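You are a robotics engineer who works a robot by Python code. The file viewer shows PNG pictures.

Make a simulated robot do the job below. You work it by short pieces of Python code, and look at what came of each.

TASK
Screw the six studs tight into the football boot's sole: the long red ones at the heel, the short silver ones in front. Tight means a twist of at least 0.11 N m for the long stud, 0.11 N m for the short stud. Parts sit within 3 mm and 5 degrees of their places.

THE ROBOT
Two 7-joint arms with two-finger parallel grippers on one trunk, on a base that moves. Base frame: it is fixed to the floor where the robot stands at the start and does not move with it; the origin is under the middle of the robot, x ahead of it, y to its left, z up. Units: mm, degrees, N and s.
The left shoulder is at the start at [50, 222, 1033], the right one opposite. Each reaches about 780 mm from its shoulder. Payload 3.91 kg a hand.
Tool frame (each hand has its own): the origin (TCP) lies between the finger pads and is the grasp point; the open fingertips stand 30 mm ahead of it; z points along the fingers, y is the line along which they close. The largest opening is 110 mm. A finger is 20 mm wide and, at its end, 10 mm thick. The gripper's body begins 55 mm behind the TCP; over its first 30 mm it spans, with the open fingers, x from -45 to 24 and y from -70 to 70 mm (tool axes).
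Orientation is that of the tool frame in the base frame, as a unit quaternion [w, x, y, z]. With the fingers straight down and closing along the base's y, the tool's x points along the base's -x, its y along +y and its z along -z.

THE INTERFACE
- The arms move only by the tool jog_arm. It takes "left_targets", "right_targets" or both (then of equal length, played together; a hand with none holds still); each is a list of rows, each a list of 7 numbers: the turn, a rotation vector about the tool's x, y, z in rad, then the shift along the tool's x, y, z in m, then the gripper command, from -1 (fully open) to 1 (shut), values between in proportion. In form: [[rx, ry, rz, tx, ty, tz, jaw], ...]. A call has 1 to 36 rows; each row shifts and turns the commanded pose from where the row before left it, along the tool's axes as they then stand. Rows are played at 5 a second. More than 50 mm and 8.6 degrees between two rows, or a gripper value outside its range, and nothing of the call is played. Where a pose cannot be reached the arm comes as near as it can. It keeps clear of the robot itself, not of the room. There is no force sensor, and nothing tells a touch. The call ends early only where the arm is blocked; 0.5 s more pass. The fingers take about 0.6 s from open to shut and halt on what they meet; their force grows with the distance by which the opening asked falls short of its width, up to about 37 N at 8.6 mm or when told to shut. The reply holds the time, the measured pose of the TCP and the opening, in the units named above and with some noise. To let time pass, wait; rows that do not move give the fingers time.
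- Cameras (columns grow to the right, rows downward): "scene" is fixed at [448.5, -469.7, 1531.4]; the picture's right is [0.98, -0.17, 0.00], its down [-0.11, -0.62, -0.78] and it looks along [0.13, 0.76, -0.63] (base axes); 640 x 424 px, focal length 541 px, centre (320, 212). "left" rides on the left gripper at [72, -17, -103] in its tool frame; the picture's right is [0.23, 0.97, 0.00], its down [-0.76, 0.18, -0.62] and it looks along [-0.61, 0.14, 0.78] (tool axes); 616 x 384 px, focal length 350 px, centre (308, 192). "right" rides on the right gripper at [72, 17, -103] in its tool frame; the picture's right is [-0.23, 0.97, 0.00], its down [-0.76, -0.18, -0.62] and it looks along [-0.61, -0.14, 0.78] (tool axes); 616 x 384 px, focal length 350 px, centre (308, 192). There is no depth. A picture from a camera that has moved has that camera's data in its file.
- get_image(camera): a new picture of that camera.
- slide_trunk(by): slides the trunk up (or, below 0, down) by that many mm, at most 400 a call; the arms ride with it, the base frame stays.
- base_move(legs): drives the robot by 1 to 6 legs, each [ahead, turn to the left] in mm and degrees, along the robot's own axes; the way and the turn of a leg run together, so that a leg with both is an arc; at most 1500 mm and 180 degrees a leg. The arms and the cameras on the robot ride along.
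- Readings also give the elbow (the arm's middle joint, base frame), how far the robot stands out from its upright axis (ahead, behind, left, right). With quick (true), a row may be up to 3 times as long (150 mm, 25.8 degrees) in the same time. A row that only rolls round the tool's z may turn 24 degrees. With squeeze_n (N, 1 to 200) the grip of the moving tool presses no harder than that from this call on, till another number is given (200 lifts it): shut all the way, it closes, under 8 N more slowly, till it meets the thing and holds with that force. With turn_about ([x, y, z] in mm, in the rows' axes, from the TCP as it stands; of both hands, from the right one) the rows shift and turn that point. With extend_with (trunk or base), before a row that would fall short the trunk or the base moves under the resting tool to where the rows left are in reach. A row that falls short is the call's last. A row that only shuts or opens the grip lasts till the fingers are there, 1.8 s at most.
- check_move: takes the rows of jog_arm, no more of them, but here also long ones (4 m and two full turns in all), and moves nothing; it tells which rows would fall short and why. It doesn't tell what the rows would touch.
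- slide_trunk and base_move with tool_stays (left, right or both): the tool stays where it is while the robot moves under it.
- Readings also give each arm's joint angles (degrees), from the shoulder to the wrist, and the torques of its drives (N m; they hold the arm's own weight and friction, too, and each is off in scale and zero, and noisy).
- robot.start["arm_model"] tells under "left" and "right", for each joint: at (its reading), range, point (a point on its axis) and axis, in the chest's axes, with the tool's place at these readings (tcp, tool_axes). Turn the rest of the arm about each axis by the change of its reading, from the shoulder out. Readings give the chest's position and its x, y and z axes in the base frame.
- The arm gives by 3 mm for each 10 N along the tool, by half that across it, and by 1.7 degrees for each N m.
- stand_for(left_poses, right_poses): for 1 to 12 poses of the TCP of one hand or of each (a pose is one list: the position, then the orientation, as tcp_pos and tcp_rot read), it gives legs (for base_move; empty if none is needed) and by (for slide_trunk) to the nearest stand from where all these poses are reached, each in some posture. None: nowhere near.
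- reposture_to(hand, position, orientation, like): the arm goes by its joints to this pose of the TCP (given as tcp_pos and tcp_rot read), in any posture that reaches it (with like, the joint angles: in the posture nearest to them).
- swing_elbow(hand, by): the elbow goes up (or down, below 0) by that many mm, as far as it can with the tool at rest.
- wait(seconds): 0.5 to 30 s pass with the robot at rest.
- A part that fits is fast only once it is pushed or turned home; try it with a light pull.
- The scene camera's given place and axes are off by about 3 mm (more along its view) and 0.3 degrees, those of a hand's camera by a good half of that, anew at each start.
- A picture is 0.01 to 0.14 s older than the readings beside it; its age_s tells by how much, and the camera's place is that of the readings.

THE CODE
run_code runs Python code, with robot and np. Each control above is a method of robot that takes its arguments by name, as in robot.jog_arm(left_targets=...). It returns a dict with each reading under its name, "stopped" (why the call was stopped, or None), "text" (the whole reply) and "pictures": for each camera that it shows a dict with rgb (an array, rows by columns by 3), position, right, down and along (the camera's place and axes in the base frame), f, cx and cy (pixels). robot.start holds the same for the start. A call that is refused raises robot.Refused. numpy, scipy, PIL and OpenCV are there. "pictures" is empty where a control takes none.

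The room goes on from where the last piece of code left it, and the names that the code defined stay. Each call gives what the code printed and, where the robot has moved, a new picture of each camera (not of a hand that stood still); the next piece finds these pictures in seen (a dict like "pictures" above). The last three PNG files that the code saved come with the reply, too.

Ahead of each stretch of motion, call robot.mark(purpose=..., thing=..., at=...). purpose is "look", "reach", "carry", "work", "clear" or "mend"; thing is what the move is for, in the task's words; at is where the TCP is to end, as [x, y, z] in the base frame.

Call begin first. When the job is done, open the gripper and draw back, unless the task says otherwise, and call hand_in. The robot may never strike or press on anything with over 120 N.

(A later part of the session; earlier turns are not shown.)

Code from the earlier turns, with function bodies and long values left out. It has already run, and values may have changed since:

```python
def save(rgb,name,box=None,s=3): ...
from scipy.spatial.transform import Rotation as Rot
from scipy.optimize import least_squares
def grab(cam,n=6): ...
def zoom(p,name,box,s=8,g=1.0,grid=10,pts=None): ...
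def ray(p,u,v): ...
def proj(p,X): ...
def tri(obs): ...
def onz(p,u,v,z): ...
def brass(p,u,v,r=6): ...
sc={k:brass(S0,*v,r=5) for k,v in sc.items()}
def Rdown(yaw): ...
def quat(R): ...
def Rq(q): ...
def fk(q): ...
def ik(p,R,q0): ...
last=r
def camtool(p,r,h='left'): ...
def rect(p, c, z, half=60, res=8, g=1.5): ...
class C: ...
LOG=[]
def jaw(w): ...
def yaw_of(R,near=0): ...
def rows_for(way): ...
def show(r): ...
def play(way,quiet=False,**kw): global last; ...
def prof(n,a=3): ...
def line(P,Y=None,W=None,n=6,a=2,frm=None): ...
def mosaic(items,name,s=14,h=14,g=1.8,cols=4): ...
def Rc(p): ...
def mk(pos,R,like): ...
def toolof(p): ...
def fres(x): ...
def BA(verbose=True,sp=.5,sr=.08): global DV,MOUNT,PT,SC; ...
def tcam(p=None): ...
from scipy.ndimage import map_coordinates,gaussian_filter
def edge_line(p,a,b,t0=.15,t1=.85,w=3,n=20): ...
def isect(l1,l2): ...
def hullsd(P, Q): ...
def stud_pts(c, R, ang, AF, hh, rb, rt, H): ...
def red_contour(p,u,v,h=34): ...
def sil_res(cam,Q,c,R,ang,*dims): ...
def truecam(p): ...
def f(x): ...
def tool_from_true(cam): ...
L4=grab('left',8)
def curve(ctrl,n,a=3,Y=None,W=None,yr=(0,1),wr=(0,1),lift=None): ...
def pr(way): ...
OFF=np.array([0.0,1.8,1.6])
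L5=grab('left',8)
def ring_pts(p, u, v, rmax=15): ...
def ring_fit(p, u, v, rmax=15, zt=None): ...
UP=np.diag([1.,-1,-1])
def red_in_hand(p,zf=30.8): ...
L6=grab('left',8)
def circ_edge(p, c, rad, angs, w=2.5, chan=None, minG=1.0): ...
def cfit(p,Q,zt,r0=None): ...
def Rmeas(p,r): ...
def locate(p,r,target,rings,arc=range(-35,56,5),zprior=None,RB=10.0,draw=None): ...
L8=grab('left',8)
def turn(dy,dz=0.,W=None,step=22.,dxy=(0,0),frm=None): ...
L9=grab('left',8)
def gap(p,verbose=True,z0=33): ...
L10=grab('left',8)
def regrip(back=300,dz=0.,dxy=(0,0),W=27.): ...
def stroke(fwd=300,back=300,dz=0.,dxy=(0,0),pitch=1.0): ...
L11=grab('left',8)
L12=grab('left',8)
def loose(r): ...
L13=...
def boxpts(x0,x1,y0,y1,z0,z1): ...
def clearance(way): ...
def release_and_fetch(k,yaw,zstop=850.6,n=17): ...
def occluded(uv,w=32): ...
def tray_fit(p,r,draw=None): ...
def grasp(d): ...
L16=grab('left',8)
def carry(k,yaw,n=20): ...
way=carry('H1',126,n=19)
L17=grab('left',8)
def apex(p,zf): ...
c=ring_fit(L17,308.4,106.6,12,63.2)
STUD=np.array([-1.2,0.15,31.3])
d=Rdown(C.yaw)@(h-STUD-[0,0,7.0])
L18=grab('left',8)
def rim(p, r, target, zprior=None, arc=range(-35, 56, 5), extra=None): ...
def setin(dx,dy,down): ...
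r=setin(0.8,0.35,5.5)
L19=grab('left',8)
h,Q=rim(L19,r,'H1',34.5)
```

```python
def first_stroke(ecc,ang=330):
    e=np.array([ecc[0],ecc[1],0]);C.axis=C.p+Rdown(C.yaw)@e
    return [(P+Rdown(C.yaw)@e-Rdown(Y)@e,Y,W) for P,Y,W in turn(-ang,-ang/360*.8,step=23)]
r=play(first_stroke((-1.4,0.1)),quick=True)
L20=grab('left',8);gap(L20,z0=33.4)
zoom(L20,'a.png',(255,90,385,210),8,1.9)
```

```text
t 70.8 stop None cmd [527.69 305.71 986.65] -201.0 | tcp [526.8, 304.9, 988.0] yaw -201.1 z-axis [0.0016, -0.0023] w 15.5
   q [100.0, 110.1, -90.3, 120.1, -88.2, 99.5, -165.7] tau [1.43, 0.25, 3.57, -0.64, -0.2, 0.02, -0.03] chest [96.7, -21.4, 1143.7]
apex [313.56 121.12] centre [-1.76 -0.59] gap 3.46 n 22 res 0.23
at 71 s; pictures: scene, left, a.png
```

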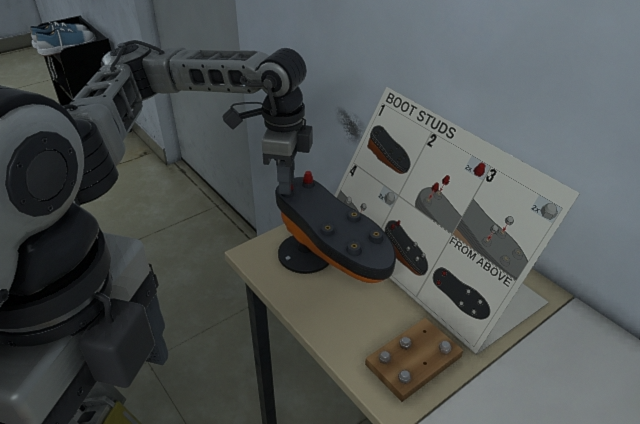

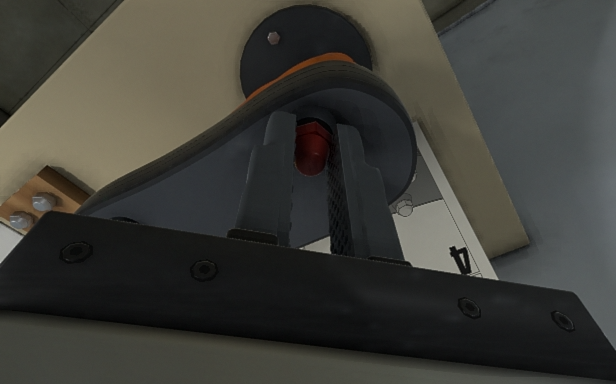

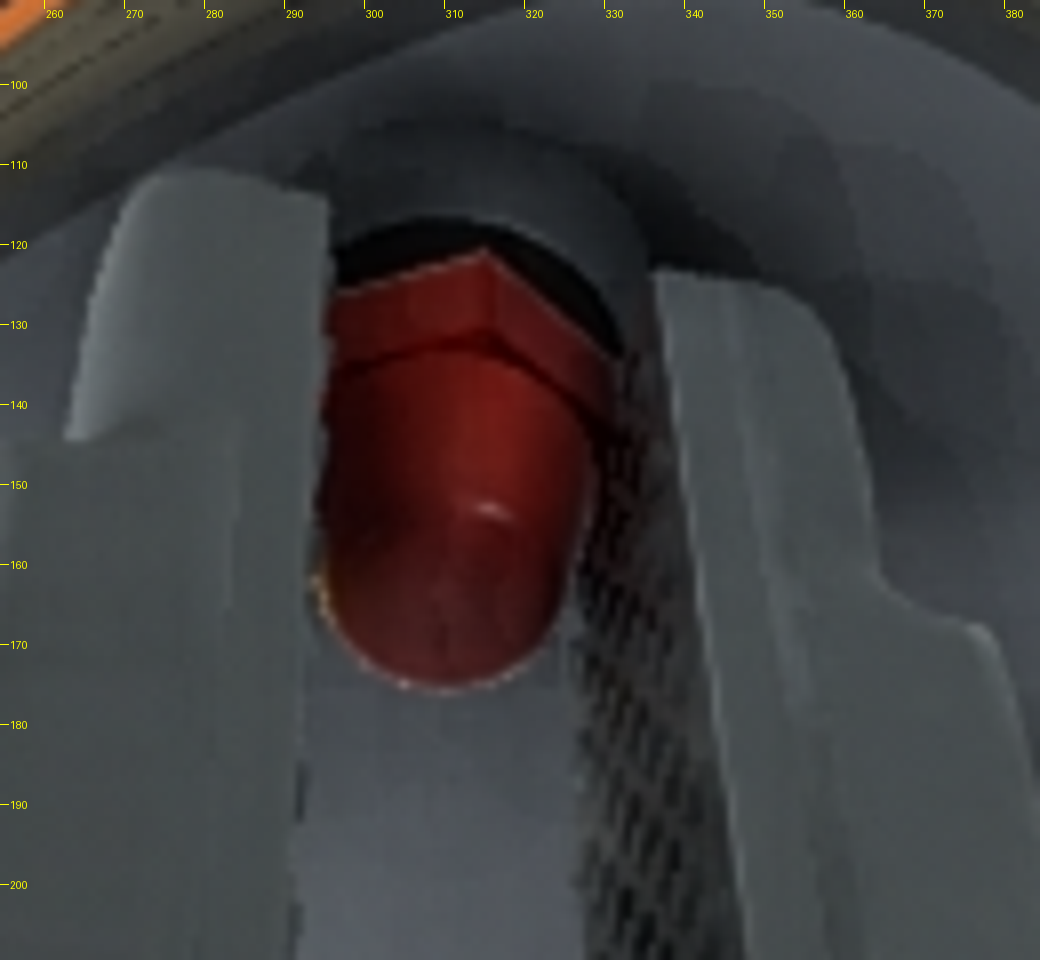

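```python
def gap(p,verbose=True,z0=None,ap0=None):
    cam=tcam(p)
    if ap0 is None:
        red=p['rgb'][110:128,312:320,0]-p['rgb'][110:128,312:320,1];v=red.max(1);i=np.argmax(v>0.4*v.max());ap0=(315.5,110+i-.5)
    ap=np.array(ap0,float)
    for w in(2.5,1.6):
        l1=edge_line(p,ap+(-18.5,5.3),ap,.15,.9,w,10);l2=edge_line(p,ap,ap+(16.3,12.4),.1,.8,w,10);ap=isect(l1,l2)
    c=onz(cam,*ap,30.8)-[17/np.sqrt(3),0,0]
    g=p['rgb'][...,2];best=None
    angs=np.radians(np.r_[np.arange(-30,-9,3),np.arange(12,40,3)])
    zs=np.arange(30.0,36,.1);sc_=[]
    for z in zs:
        P=lambda r:proj(cam,np.stack([c[0]+r*np.cos(angs),c[1]+r*np.sin(angs),np.full(len(angs),z)],1))
        a,b=P(10.2),P(9.8);sc_.append(np.mean(map_coordinates(g,[a[:,1],a[:,0]],order=3)-map_coordinates(g,[b[:,1],b[:,0]],order=3)))
    z=zs[np.argmax(sc_)]
    if verbose: print('apex',ap,'centre',c[:2],'gap %.2f'%(z-30.8),'contrast %.1f'%max(sc_))
    return z-30.8
for p in(L8,L9,L10,L11,L12,L13,L19,L20): gap(p)
```

```text
apex [315.92 118.22] centre [-0.24  0.06] gap 3.40 contrast 13.8
apex [315.91 118.13] centre [-0.19  0.04] gap 2.80 contrast 8.8
apex [316.04 118.  ] centre [-0.12  0.08] gap 2.50 contrast 14.2
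apex [316.42 117.87] centre [-0.03  0.22] gap 1.80 contrast 13.0
apex [316.45 117.88] centre [-0.03  0.24] gap 1.20 contrast 15.0
apex [316.08 118.47] centre [-0.33  0.15] gap 0.60 contrast 13.4
apex [315.37 120.41] centre [-1.27  0.07] gap 3.30 contrast 12.8
apex [315.35 120.59] centre [-1.35  0.08] gap 2.60 contrast 15.1
at 71 s; pictures: none, as the robot has not moved
```

```python
def run_strokes(dz0,n=3,gapf=gap):
    global Lx
    dxy=(C.axis-C.p)[:2]
    for i in range(n):
        r=play(stroke(300,300,dz=dz0 if i==0 else 0.,dxy=dxy if i==0 else (0,0),pitch=.8),quick=True)
        Lx=grab('left',6);g=gapf(Lx)
        if r['stopped'] or not loose(r): break
    return r
r=run_strokes(1.2)
zoom(Lx,'a.png',(255,90,385,210),8,1.9)
```

```text
t 77.9 stop None cmd [529.03 305.3  987.18] -201.0 | tcp [527.9, 303.2, 986.9] yaw -201.1 z-axis [0.002, -0.0004] w 15.5
   q [100.5, 109.8, -91.2, 119.9, -88.6, 99.3, -165.6] tau [2.44, -1.11, 4.61, -1.1, -0.53, -0.34, -0.07] chest [95.7, -21.7, 1145.6]
apex [315.91 118.51] centre [-0.37  0.09] gap 1.80 contrast 17.3
t 85.0 stop None cmd [529.03 305.3  986.52] -201.0 | tcp [528.2, 303.1, 987.1] yaw -200.9 z-axis [0.0016, -0.0023] w 15.5
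   q [98.5, 109.8, -89.1, 120.0, -88.0, 99.0, -165.4] tau [2.48, -0.19, 4.55, 0.16, -0.12, -0.16, -0.08] chest [95.6, -21.7, 1140.6]
apex [316.25 118.  ] centre [-0.11  0.17] gap 1.10 contrast 14.7
t 92.1 stop None cmd [529.03 305.3  985.85] -201.0 | tcp [530.4, 303.0, 984.0] yaw -199.7 z-axis [-0.0046, -0.0033] w 21.3
   q [97.5, 109.6, -88.7, 119.6, -87.7, 98.5, -164.4] tau [2.36, -0.05, 4.87, -0.14, -0.5, 0.53, -0.68] chest [95.8, -22.1, 1140.6]
apex [317.53 117.9 ] centre [0.06 0.68] gap 1.00 contrast 13.7
at 92 s; pictures: scene, left, a.png
```

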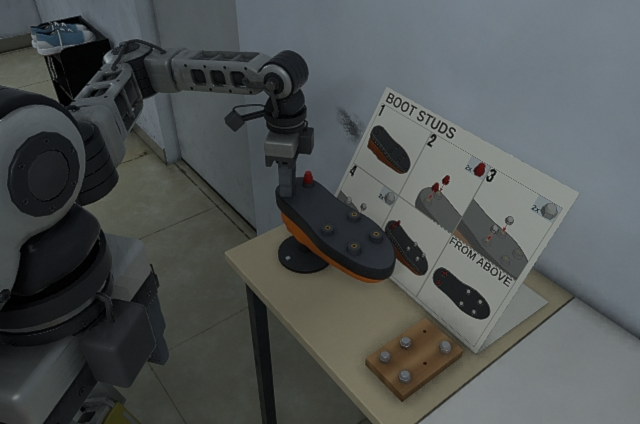

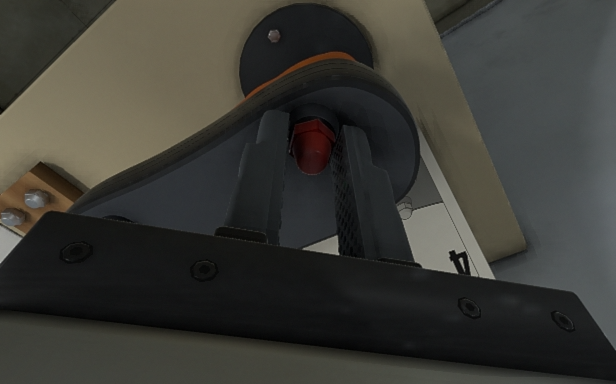

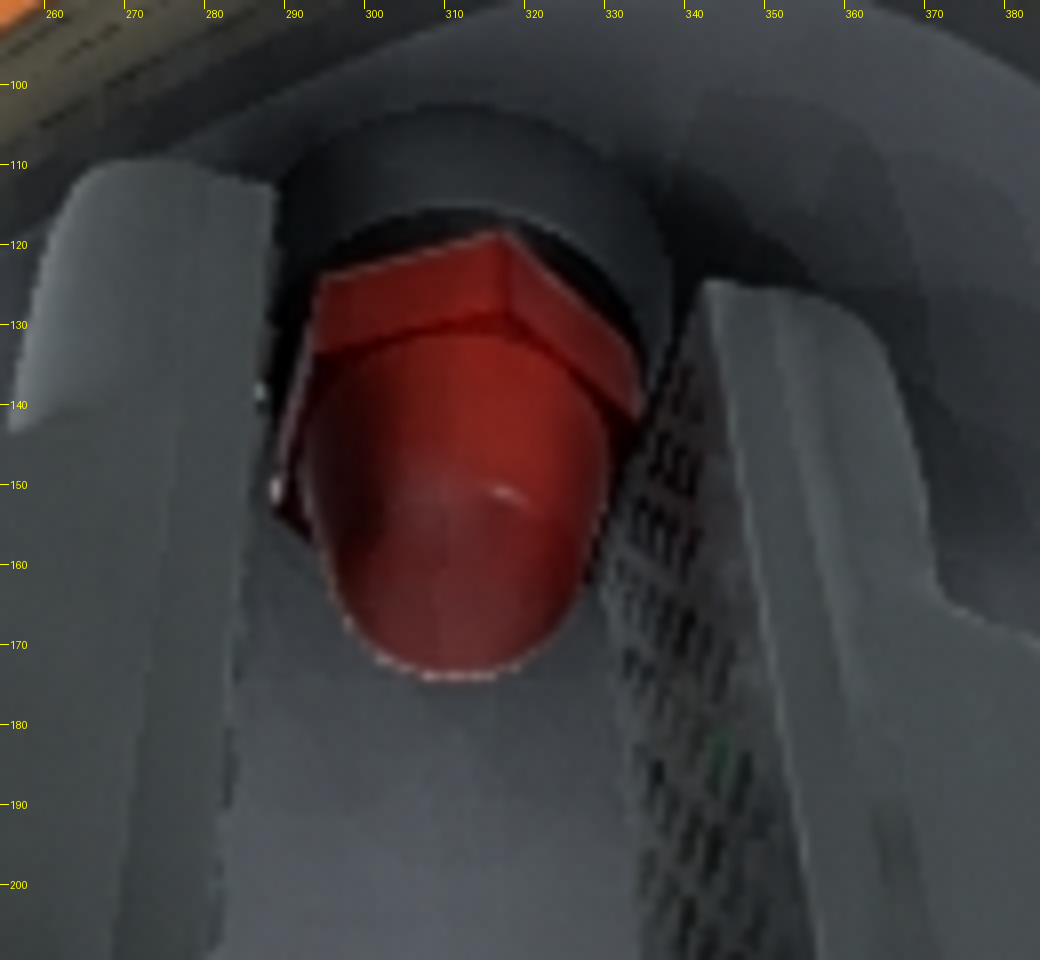

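```python
def zmeas(r):
    z=[r['left_tcp_pos'][2]]
    if 'left' in r['pictures']: z.append(toolof(r['pictures']['left'])[0][2])
    else: z.append(toolof(robot.get_image(camera='left')['pictures']['left'])[0][2])
    return float(np.mean(z))
def wind_back(zc,dxy=(0,0),back=300,W=27.,unload=0.):
    P0=C.p+[0,0,unload];way=[(P0,C.yaw,0)] if unload else []
    way.append((P0,C.yaw,W))
    way+=turn(back,zc-P0[2],W,step=24,dxy=dxy,frm=(P0,C.yaw,W))
    r=play(way,quick=True);z=zmeas(r);print('   z true %.1f'%z);return r,z
def close_turn(fwd,dz=0.):
    P=C.p+[0,0,dz];way=[(P,C.yaw,23.5)] if abs(dz)>0 else []
    if abs(dz)>0: way.append((P,C.yaw,23.4))
    way.append((P,C.yaw,0))
    way+=turn(-fwd,-fwd/360*.8,0,step=24,frm=way[-1]);return play(way,quick=True)
robot.mark(purpose='mend',thing='grip the second long stud again, above its boss',at=[528,304,987.5])
r,z=wind_back(988.2)
L21=grab('left',6);gap(L21);h,Q=rim(L21,r,'H1',arc=range(-50,60,5))
zoom(L21,'a.png',(255,90,385,210),8,1.9)
```

```text
t 95.6 stop None cmd [529.03 305.3  988.2 ] 99.0 | tcp [528.3, 303.4, 988.2] yaw 99.3 z-axis [0.0043, -0.0011] w 27.3
   q [98.9, 109.9, -89.7, 120.3, -88.3, 98.8, 135.0] tau [2.73, -0.04, 4.4, -0.39, -0.02, -0.11, -0.06] chest [96.3, -21.2, 1144.5]
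   z true 986.7
apex [316.38 115.73] centre [ 0.91 -0.03] gap 1.30 contrast 12.2
by readings [ 1.03 -0.69 33.34]
by rim [ 0.33  0.25 33.34] n 22 res 0.04
at 96 s; pictures: scene, left, a.png
```

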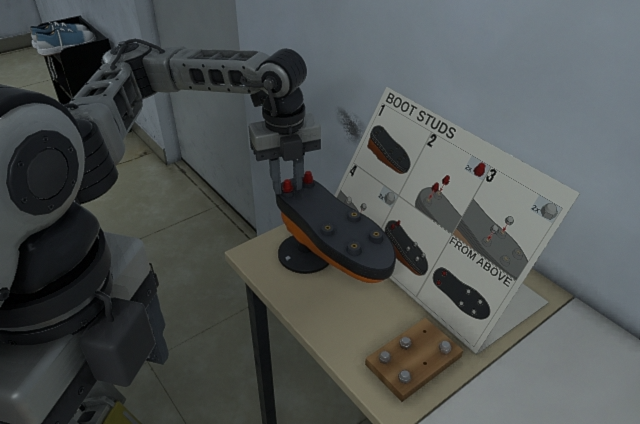

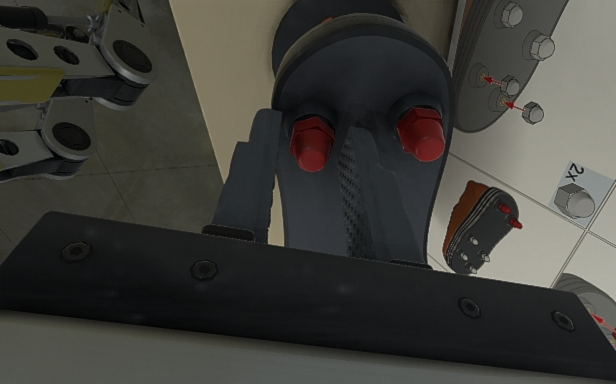

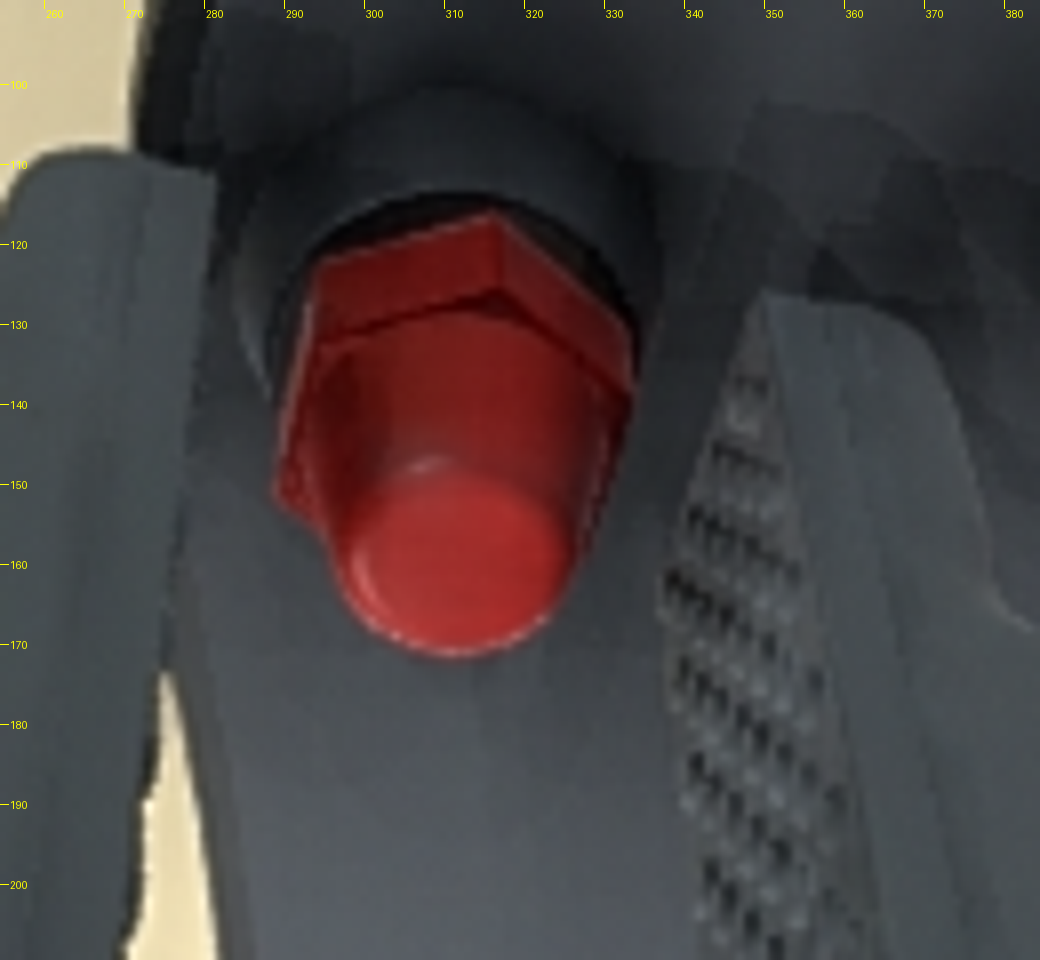

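```python
robot.mark(purpose='work',thing='screw the second long stud tight',at=[528,304,986.5])
r=close_turn(300);Lx=grab('left',6);gap(Lx)
if loose(r):
    r,z=wind_back(987.7)
    Lx=grab('left',6);gap(Lx);h,Q=rim(Lx,r,'H1',arc=range(-50,60,5))
zoom(Lx,'a.png',(255,90,385,210),8,1.9)
```

```text
t 99.3 stop None cmd [529.03 305.3  987.53] -201.0 | tcp [529.8, 303.4, 986.9] yaw -201.1 z-axis [-0.0004, -0.002] w 16.0
   q [101.6, 109.9, -92.0, 120.0, -88.9, 99.5, -165.7] tau [2.3, -0.81, 4.05, 0.0, 0.13, -0.17, -0.07] chest [96.1, -20.8, 1145.0]
apex [316.23 116.47] centre [ 0.57 -0.01] gap 0.50 contrast 15.5
t 103.0 stop None cmd [529.03 305.3  987.7 ] 99.0 | tcp [529.3, 303.5, 985.2] yaw 99.1 z-axis [-0.0002, 0.0028] w 26.9
   q [99.7, 109.8, -91.2, 119.9, -88.9, 98.4, 134.5] tau [2.67, -0.18, 4.67, 0.12, -0.04, -0.12, -0.07] chest [96.1, -21.3, 1147.5]
   z true 984.8
apex [313.08 117.81] centre [-0.32 -1.14] gap 0.50 contrast 12.4
by readings [ 1.17 -1.72 31.38]
by rim [-0.33 -1.14 31.38] n 21 res 0.22
at 103 s; pictures: scene, a.png
```

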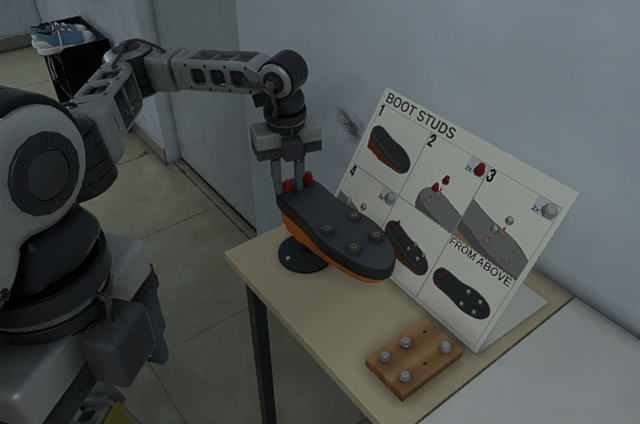

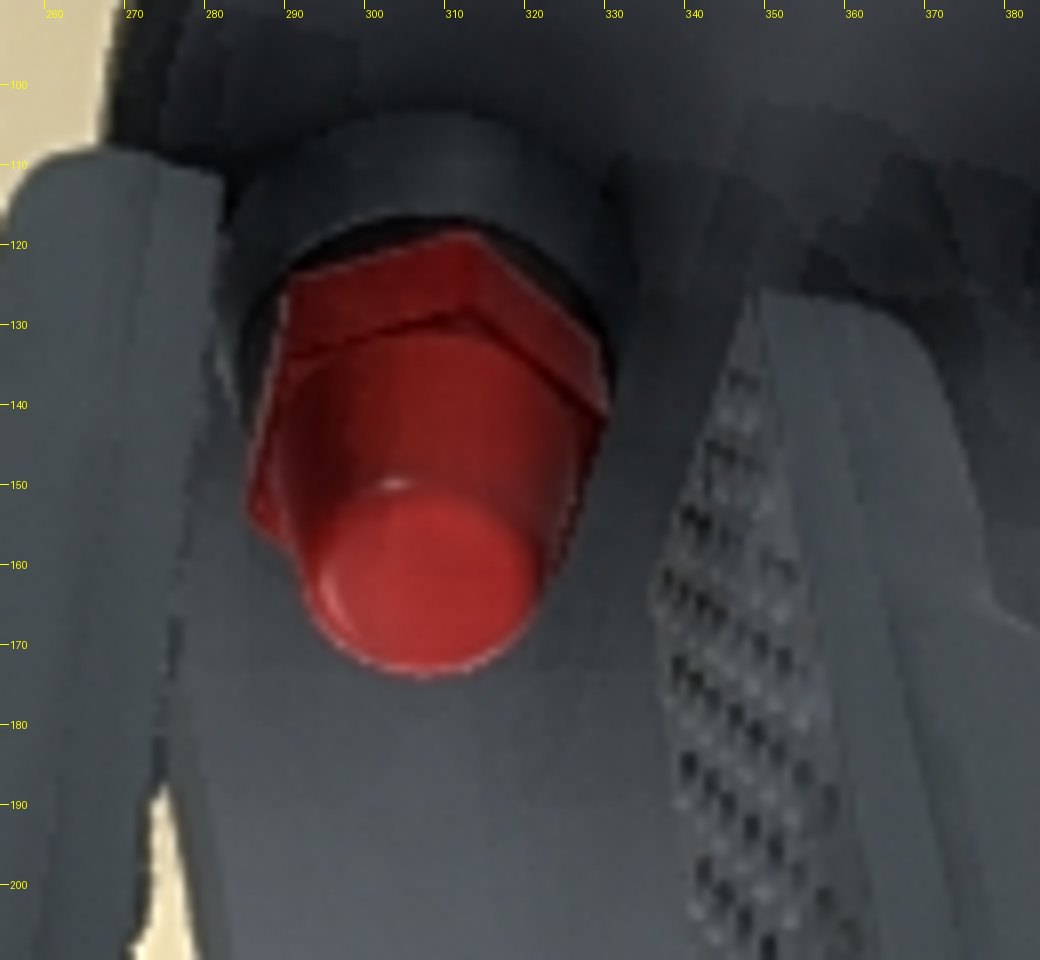

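```python
def close_turn(fwd,dz=0.,dxy=(0,0)):
    P=C.p+[0,0,dz]+Rdown(C.yaw)@np.array([dxy[0],dxy[1],0]);way=[]
    if np.linalg.norm(P-C.p)>0: way=[(C.p+(P-C.p)*.9,C.yaw,23.8),(P,C.yaw,23.7)]
    way.append((P,C.yaw,0))
    way+=turn(-fwd,-fwd/360*.8,0,step=24,frm=way[-1]);return play(way,quick=True)
def tighten(r,steps,w0):
    tot=0
    for s in steps:
        if r['stopped'] or r['left_joint torques'][6]<-0.30 or r['left_grip_width']>w0+.6: break
        if r['left_joint torques'][6]<-0.17: s=min(s,10)
        if r['left_joint angles'][6]-s<-168: print('wrist at its end');break
        r=play(turn(-s,0,step=24),quick=True);tot+=s
    print('extra',tot);return r
r=close_turn(160,1.8,(0,-0.9))
r=tighten(r,[20]*6,r['left_grip_width'] if r['left_grip_width']<16.2 else 15.5)
Lx=grab('left',6)
zoom(Lx,'a.png',(255,90,385,210),8,1.9)
```

```text
t 106.4 stop None cmd [528.15 305.16 989.14] -61.0 | tcp [528.3, 304.8, 987.2] yaw -60.9 z-axis [-0.0027, -0.0007] w 15.9
   q [97.5, 109.6, -88.3, 119.9, -87.7, 99.0, -25.2] tau [4.47, -0.34, 6.46, -0.57, -0.08, 0.01, 0.04] chest [96.8, -19.9, 1142.5]
t 107.2 stop None cmd [528.15 305.16 989.14] -81.0 | tcp [528.2, 304.8, 987.2] yaw -80.8 z-axis [-0.0056, -0.0005] w 15.9
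   q [98.7, 109.6, -89.2, 119.9, -87.9, 99.4, -45.2] tau [3.35, -0.75, 5.68, -0.39, -0.13, -0.09, -0.04] chest [96.7, -20.0, 1142.4]
t 107.9 stop None cmd [528.15 305.16 989.14] -101.0 | tcp [528.1, 304.7, 987.2] yaw -100.6 z-axis [-0.0028, 0.0003] w 15.9
   q [99.2, 109.6, -89.3, 120.0, -87.9, 99.7, -64.8] tau [4.0, -0.8, 5.41, -0.38, -0.14, -0.07, -0.15] chest [96.7, -20.8, 1140.8]
t 108.7 stop None cmd [528.15 305.16 989.14] -121.0 | tcp [528.2, 305.1, 987.3] yaw -120.1 z-axis [0.001, -0.0017] w 16.4
   q [97.8, 109.7, -88.3, 120.0, -87.8, 99.2, -84.5] tau [3.2, -1.11, 5.48, 0.01, 0.0, -0.03, -0.45] chest [96.5, -20.7, 1140.9]
extra 60
at 109 s; pictures: scene, left, a.png
```

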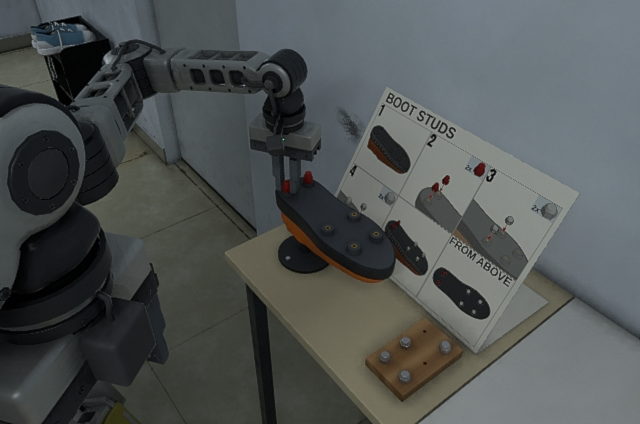

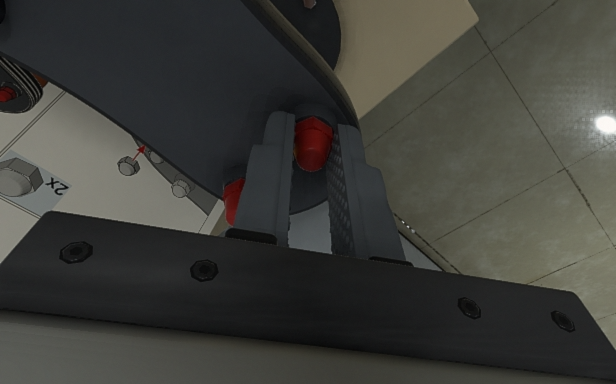

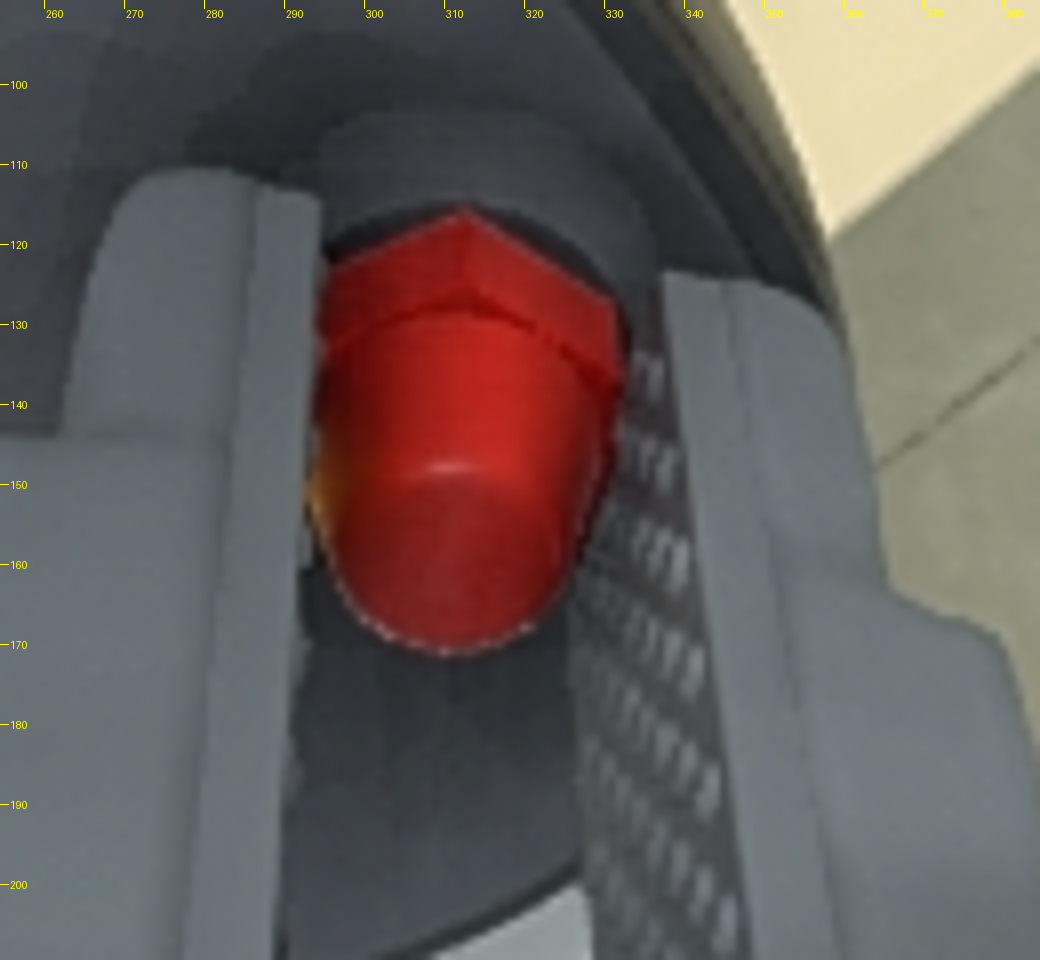

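```python
for k in('Smid','Sfar','Snl','Snr'):
    for y in(-33,-93):
        print(k,y,np.min(clearance([(np.r_[PT[k][:2],z]+OFF,y,32) for z in(847,860,880,900,920,940)]),0))
way=release_and_fetch('Smid',-33,zstop=850.0,n=19);pr(way);print(clearance(way))
```

```text
Smid -33 [16 56]
Smid -93 [14 56]
Sfar -33 [62 19]
Sfar -93 [56 19]
Snl -33 [15 95]
Snl -93 [28 95]
Snr -33 [58 95]
Snr -93 [68 95]
[528.1 305.2 989.1] -121.0 30.0 | step 0.0 0.0
[528.1 305.2 993.6] -121.0 30.1 | step 4.4 0.0
[ 528.3  304.9 1005.5] -121.0 30.2 | step 11.9 0.0
[ 531.2  299.9 1023.5] -120.3 30.3 | step 19.0 0.7
[ 543.   279.4 1034.7] -114.7 30.4 | step 26.2 5.7
[ 560.   250.1 1038.5] -107.1 30.5 | step 34.1 7.6
[ 577.   220.5 1039.7] -98.2 30.6 | step 34.1 9.0
[ 594.1  191.  1040. ] -88.2 30.7 | step 34.1 9.9
[ 611.1  161.5 1040. ] -77.8 30.8 | step 34.1 10.4
[ 628.2  131.9 1039.6] -67.3 30.9 | step 34.1 10.5
[ 645.2  102.4 1037.6] -57.3 31.1 | step 34.1 10.0
[ 662.    73.4 1031.5] -48.1 31.2 | step 34.1 9.1
[ 675.9   49.4 1012.9] -40.3 31.3 | step 33.4 7.8
[680.5  41.4 980.5] -34.4 31.4 | step 33.7 6.0
[680.8  40.9 946.4] -33.0 31.5 | step 34.1 1.4
[680.8  40.9 912.3] -33.0 31.6 | step 34.1 0.0
[680.8  40.9 885.6] -33.0 31.7 | step 26.7 0.0
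[680.8  40.9 866.3] -33.0 31.8 | step 19.3 0.0
[680.8  40.9 854.4] -33.0 31.9 | step 11.9 0.0
[680.8  40.9 850. ] -33.0 32.0 | step 4.4 0.0
[(-3, 148), (1, 151), (13, 157), (99, 166), (99, 169), (99, 168), (99, 166), (99, 164), (99, 162), (99, 162), (99, 159), (99, 154), (52, 143), (39, 126), (39, 108), (19, 90), (16, 76), (16, 66), (16, 60), (16, 57)]
at 109 s; pictures: none, as the robot has not moved
```

```python
robot.mark(purpose='reach',thing='first short silver stud',at=[681,39.5,847])
r=play(way,quick=True)
L22=grab('left',8)
t,R=tray_fit(L22,r,'b.png');ft=R.T@([*PT['Smid'][:2],PT['A'][2]]-t);print('foot in tool',ft)
def overlay(p,name,c,ang=0,dims=(17,7,7.8,6.2,12.6),g=1.6):
    zoom(p,name,(270,95,360,185),11,g,pts=proj(tcam(),np.concatenate([a[::(1 if len(a)==6 else 3)] for a in stud_pts(np.array(c),UP,ang,*dims)])))
overlay(L22,'a.png',ft)
```

```text
t 113.2 stop None cmd [680.76  40.94 850.  ] -33.0 | tcp [681.2, 38.9, 849.0] yaw -32.9 z-axis [0.0011, 0.0038] w 31.6
   q [79.9, 49.4, -94.4, 80.7, -94.7, 77.2, 24.4] tau [13.84, 2.51, 4.86, 0.42, -0.09, -0.16, -0.02] chest [97.1, -21.4, 1143.4]
tool by tray [682.26  39.85 847.64] by readings [681.49  39.7  848.33] cmd-true [-1.51  1.09  2.36] n 34
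foot in tool [-0.68  0.96 31.82]
at 113 s; pictures: scene, left, b.png, a.png
```

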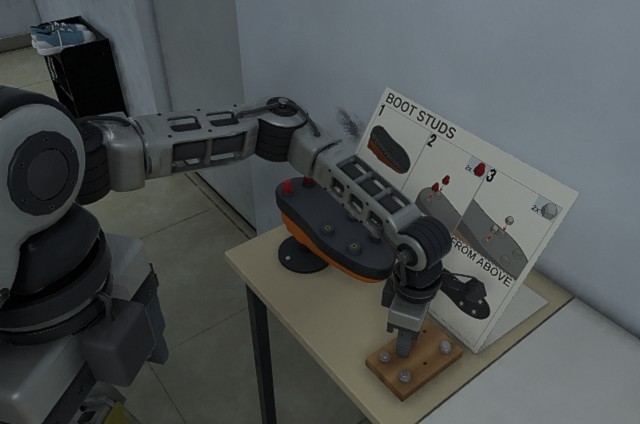

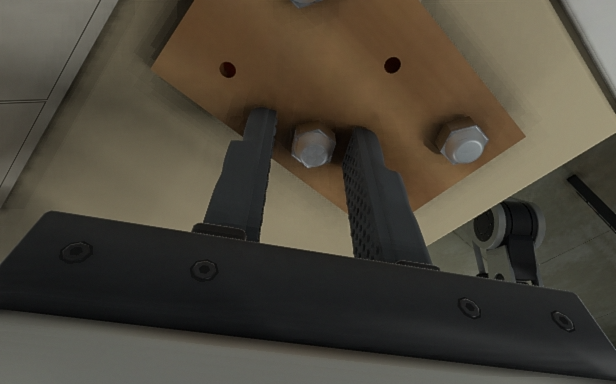

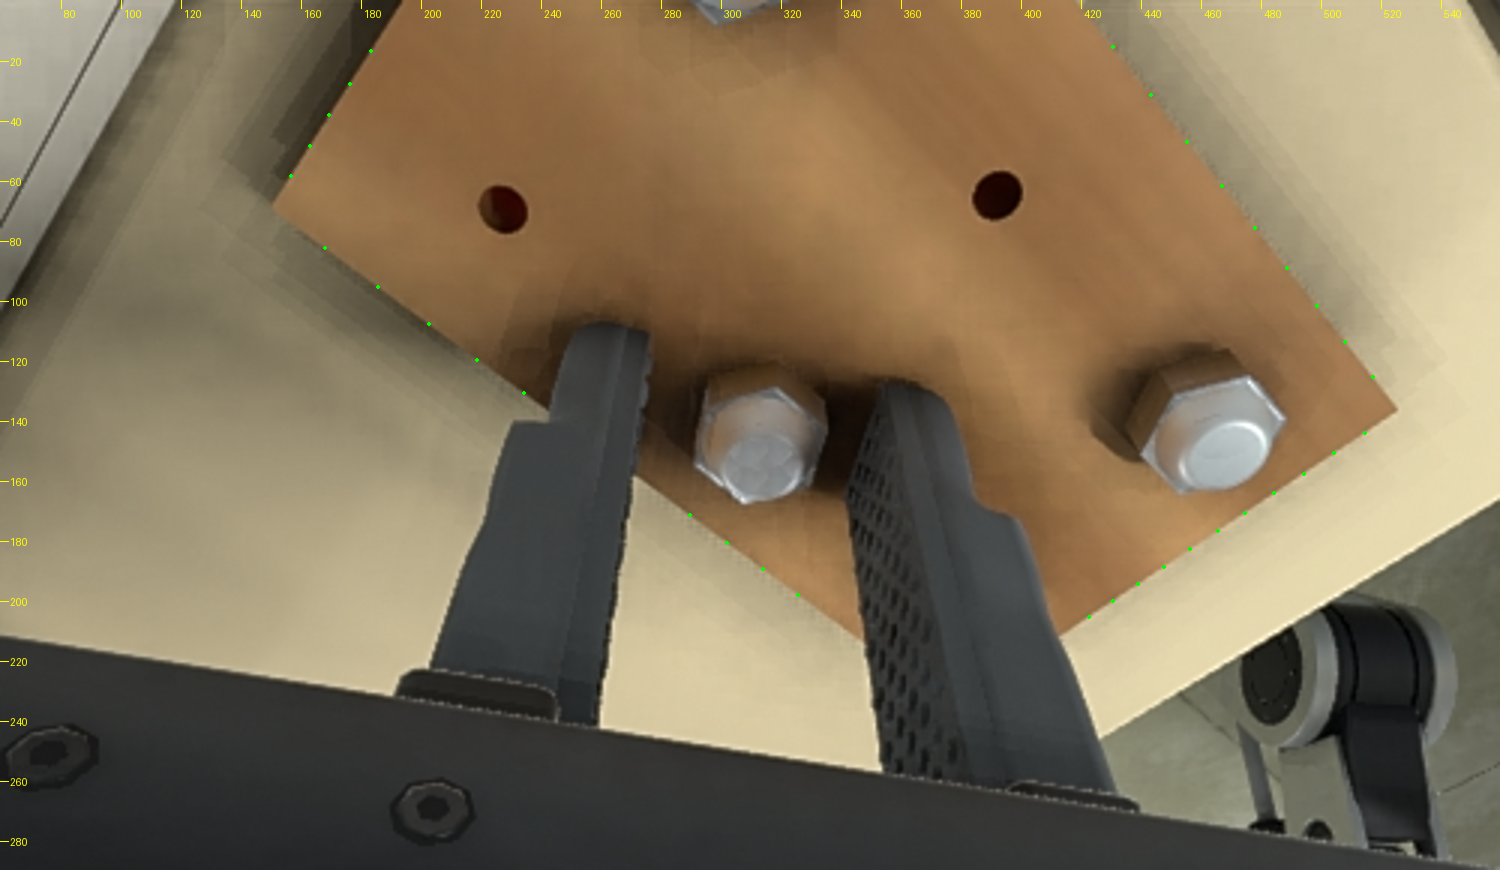

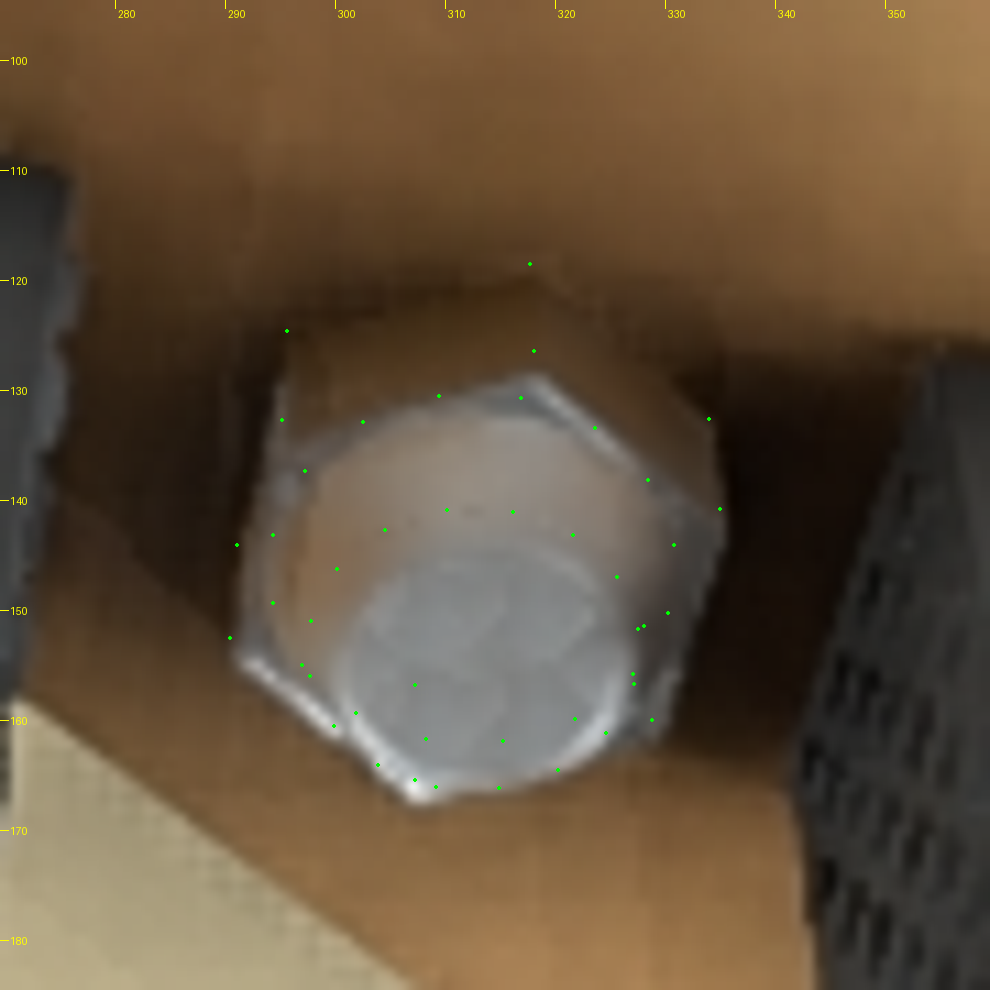

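```python
r=grasp([-1.1,1.0,0.4])
L23=grab('left',8);t,R=tray_fit(L23,r);ft=R.T@([*PT['Smid'][:2],PT['A'][2]]-t);print('foot in tool',ft)
SD=(17,7.6,7.8,5.8,12.6)
overlay(L23,'a.png',ft+[-.5,0,0],dims=SD,g=1.9)
```

```text
t 115.1 stop None cmd [679.29  40.7  849.6 ] -33.0 | tcp [680.7, 39.7, 848.2] yaw -32.9 z-axis [0.0011, 0.0038] w 15.8
   q [79.8, 49.5, -94.4, 81.1, -94.9, 77.1, 24.7] tau [13.03, 1.82, 4.52, 0.1, -0.07, -0.19, -0.05] chest [97.0, -21.4, 1143.5]
tool by tray [681.    39.88 847.42] by readings [680.91  39.57 847.8 ] cmd-true [-1.71  0.82  2.18] n 33
foot in tool [ 0.34  0.31 31.6 ]
at 115 s; pictures: scene, left, a.png
```

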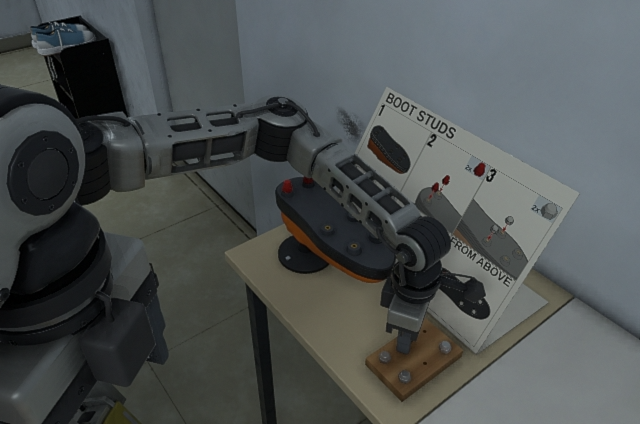

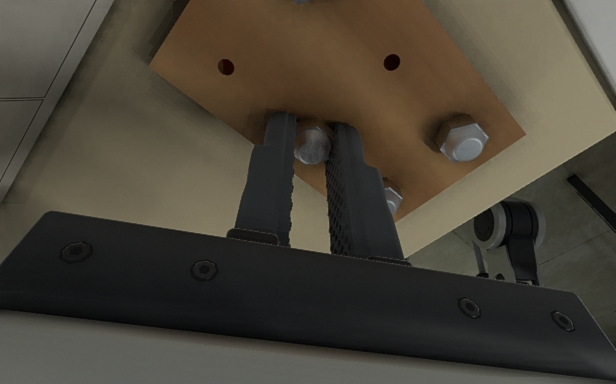

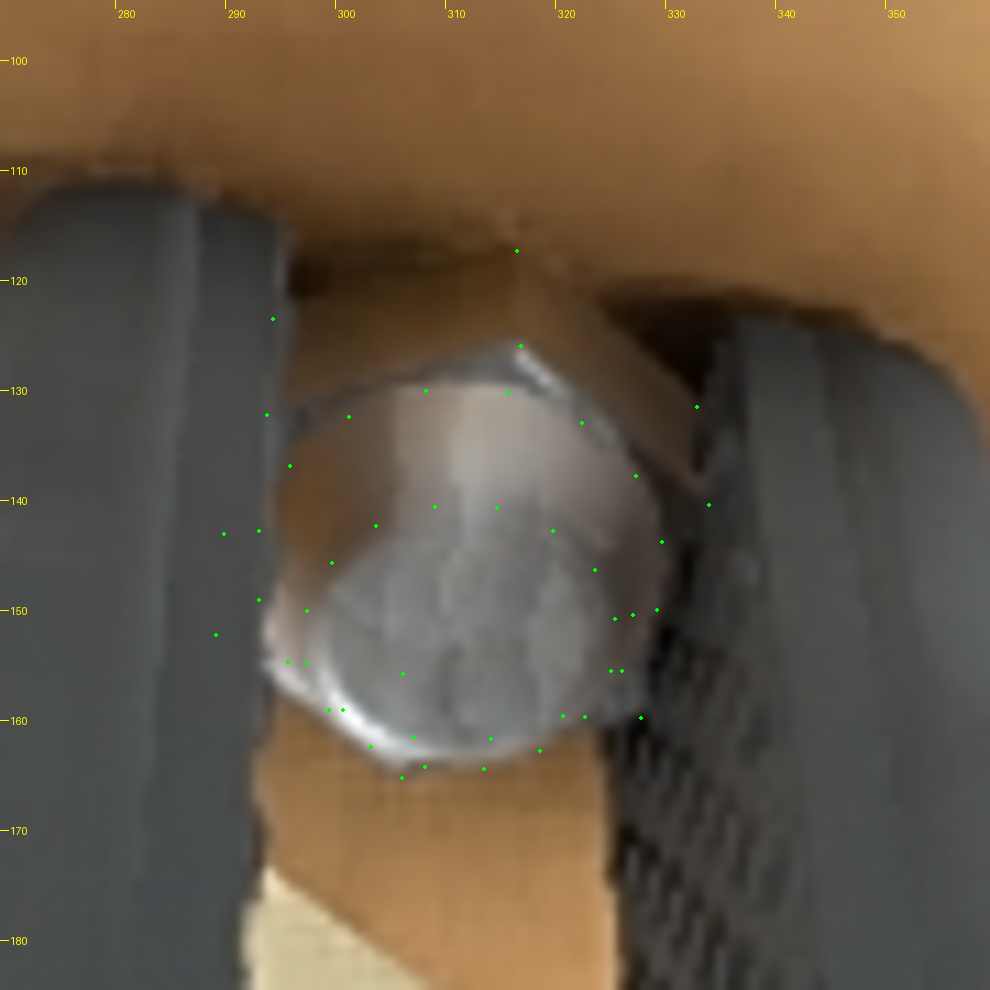

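```python
def yaw_for(k,q7=160):
    Rb=np.array(last['chest axes']).T;Rb=Rot.from_euler('z',last['robot x, y, heading'][2],degrees=True).as_matrix();o=np.array(last['chest position'])
    q=np.array([100,90,-92,110,-90,100,0.]);q,e=ik(Rb.T@(PT[k]+[0,0,35]-o),Rb.T@Rdown(-62),q);return -62+q7-q[6]
print({k:round(yaw_for(k,165)) for k in sc})
def carry(k,yaw,n=20):
    p=C.p.copy();tgt=PT[k]+[0,0,63]+np.array([0.8,1.0,1.2]);hor=tgt[:2]-p[:2]
    return curve([p+[0,0,60],p+[0,0,165],[*(p[:2]+hor*.3),1032],[*(p[:2]+hor*.85),1030],tgt],n=n,a=4,Y=yaw,yr=(.3,1))
way=carry('M2',round(yaw_for('M2',158)),n=17);pr(way);print(clearance(way));print(robot.check_move(left_targets=rows_for(way))['text'])
```

```text
{'H1': 130, 'H2': 136, 'M1': 111, 'M2': 121, 'F1': 107, 'F2': 116}
[679.3  40.7 853. ] -33.0 0.0 | step 3.4 0.0
[679.3  40.7 862.2] -33.0 0.0 | step 9.2 0.0
[679.3  40.7 877.2] -33.0 0.0 | step 14.9 0.0
[679.2  40.9 897.8] -33.0 0.0 | step 20.7 0.0
[679.1  41.5 924.2] -33.0 0.0 | step 26.4 0.0
[678.7  42.9 950.6] -26.2 0.0 | step 26.4 6.8
[677.8  46.2 976.8] -16.2 0.0 | step 26.4 10.0
[ 675.8   53.6 1001.9] -4.1 0.0 | step 26.3 12.1
[ 671.    71.1 1020.5] 9.6 0.0 | step 25.9 13.7
[ 664.3   95.6 1027.3] 24.4 0.0 | step 26.3 14.8
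[ 657.4  121.  1029.3] 39.7 0.0 | step 26.4 15.3
[ 650.4  146.5 1029.6] 55.1 0.0 | step 26.4 15.4
[ 643.5  171.9 1028.1] 70.0 0.0 | step 26.4 14.9
[ 638.1  191.7 1025.3] 83.8 0.0 | step 20.7 13.8
[ 634.2  205.7 1021.9] 96.1 0.0 | step 14.9 12.3
[ 632.   214.1 1018.9] 106.4 0.0 | step 9.2 10.2
[ 631.1  217.1 1017.6] 114.0 0.0 | step 3.4 7.6
[(16, 60), (16, 65), (16, 73), (16, 84), (37, 98), (33, 112), (26, 126), (17, 133), (99, 139), (99, 142), (99, 141), (99, 141), (99, 131), (99, 123), (99, 118), (99, 115), (99, 115)]
every row is in reach
at 115 s; pictures: scene
```

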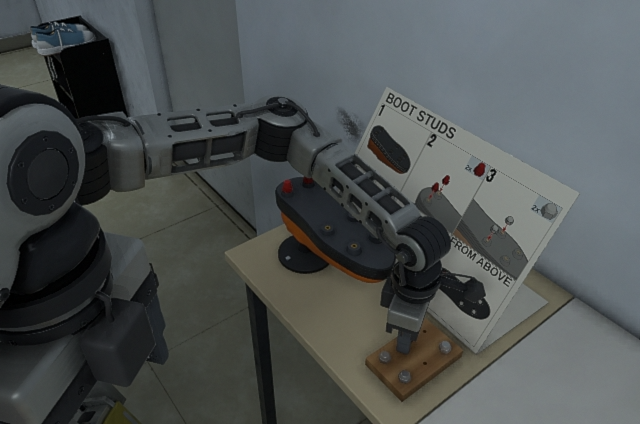

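```python
robot.mark(purpose='carry',thing='first short silver stud to the middle pair',at=[630,216,988])
r=play(way,quick=True)
L24=grab('left',8)
def hover_fit(p,r,k,others):
    R=Rmeas(p,r);t=(toolof(p)[0]+np.array(r['left_tcp_pos']))/2;cam=tcam(p);h=R.T@(PT[k]-t);print('by readings',h)
    obs={}
    for n in [k]+others:
        X=R.T@(PT[n]-t);u,v=proj(cam,X)
        if not(15<u<600 and 15<v<370) : continue
        a=p['rgb'][int(v)-6:int(v)+7,int(u)-6:int(u)+7]
        if (a[...,0]-a[...,2]).max()<25: print(n,'hidden');continue
        u,v=brass(p,u,v,9)
        c=ring_fit(p,u,v,12,X[2]);print(n,c[0],'r %.2f res %.2f'%c[1:]);
        if c[2]<.15: obs[n]=c[0]
    h0=h.copy()
    f=lambda h:np.concatenate([(proj(cam,h+R.T@(PT[n]-PT[k]))-uv)/(.1 if n==k else .7) for n,uv in obs.items()]+[(h-h0)/.6])
    h=least_squares(f,h).x;print('socket in tool',h);return h,obs
h,obs=hover_fit(L24,r,'M2',['M1','F1','F2'])
overlay(L24,'a.png',[.15,.15,31.6],dims=SD,g=2.2)
```

```text
t 118.9 stop None cmd [ 631.12  217.12 1017.59] 114.0 | tcp [630.8, 215.0, 1015.6] yaw 114.3 z-axis [0.0017, -0.0011] w 15.8
   q [96.4, 82.5, -85.9, 101.3, -87.1, 100.1, 158.6] tau [8.23, -0.23, 4.97, -0.2, -0.05, -0.06, -0.07] chest [96.0, -20.4, 1144.5]
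by readings [ 0.22 -0.68 61.47]
M2 [309.26 108.04] r 4.68 res 0.03
M1 [192.7   88.92] r 4.63 res 0.08
F1 [205.93 187.45] r 4.77 res 0.08
F2 [291.7  198.06] r 1.38 res 0.45
socket in tool [-0.19 -0.47 60.62]
at 119 s; pictures: scene, left, a.png
```

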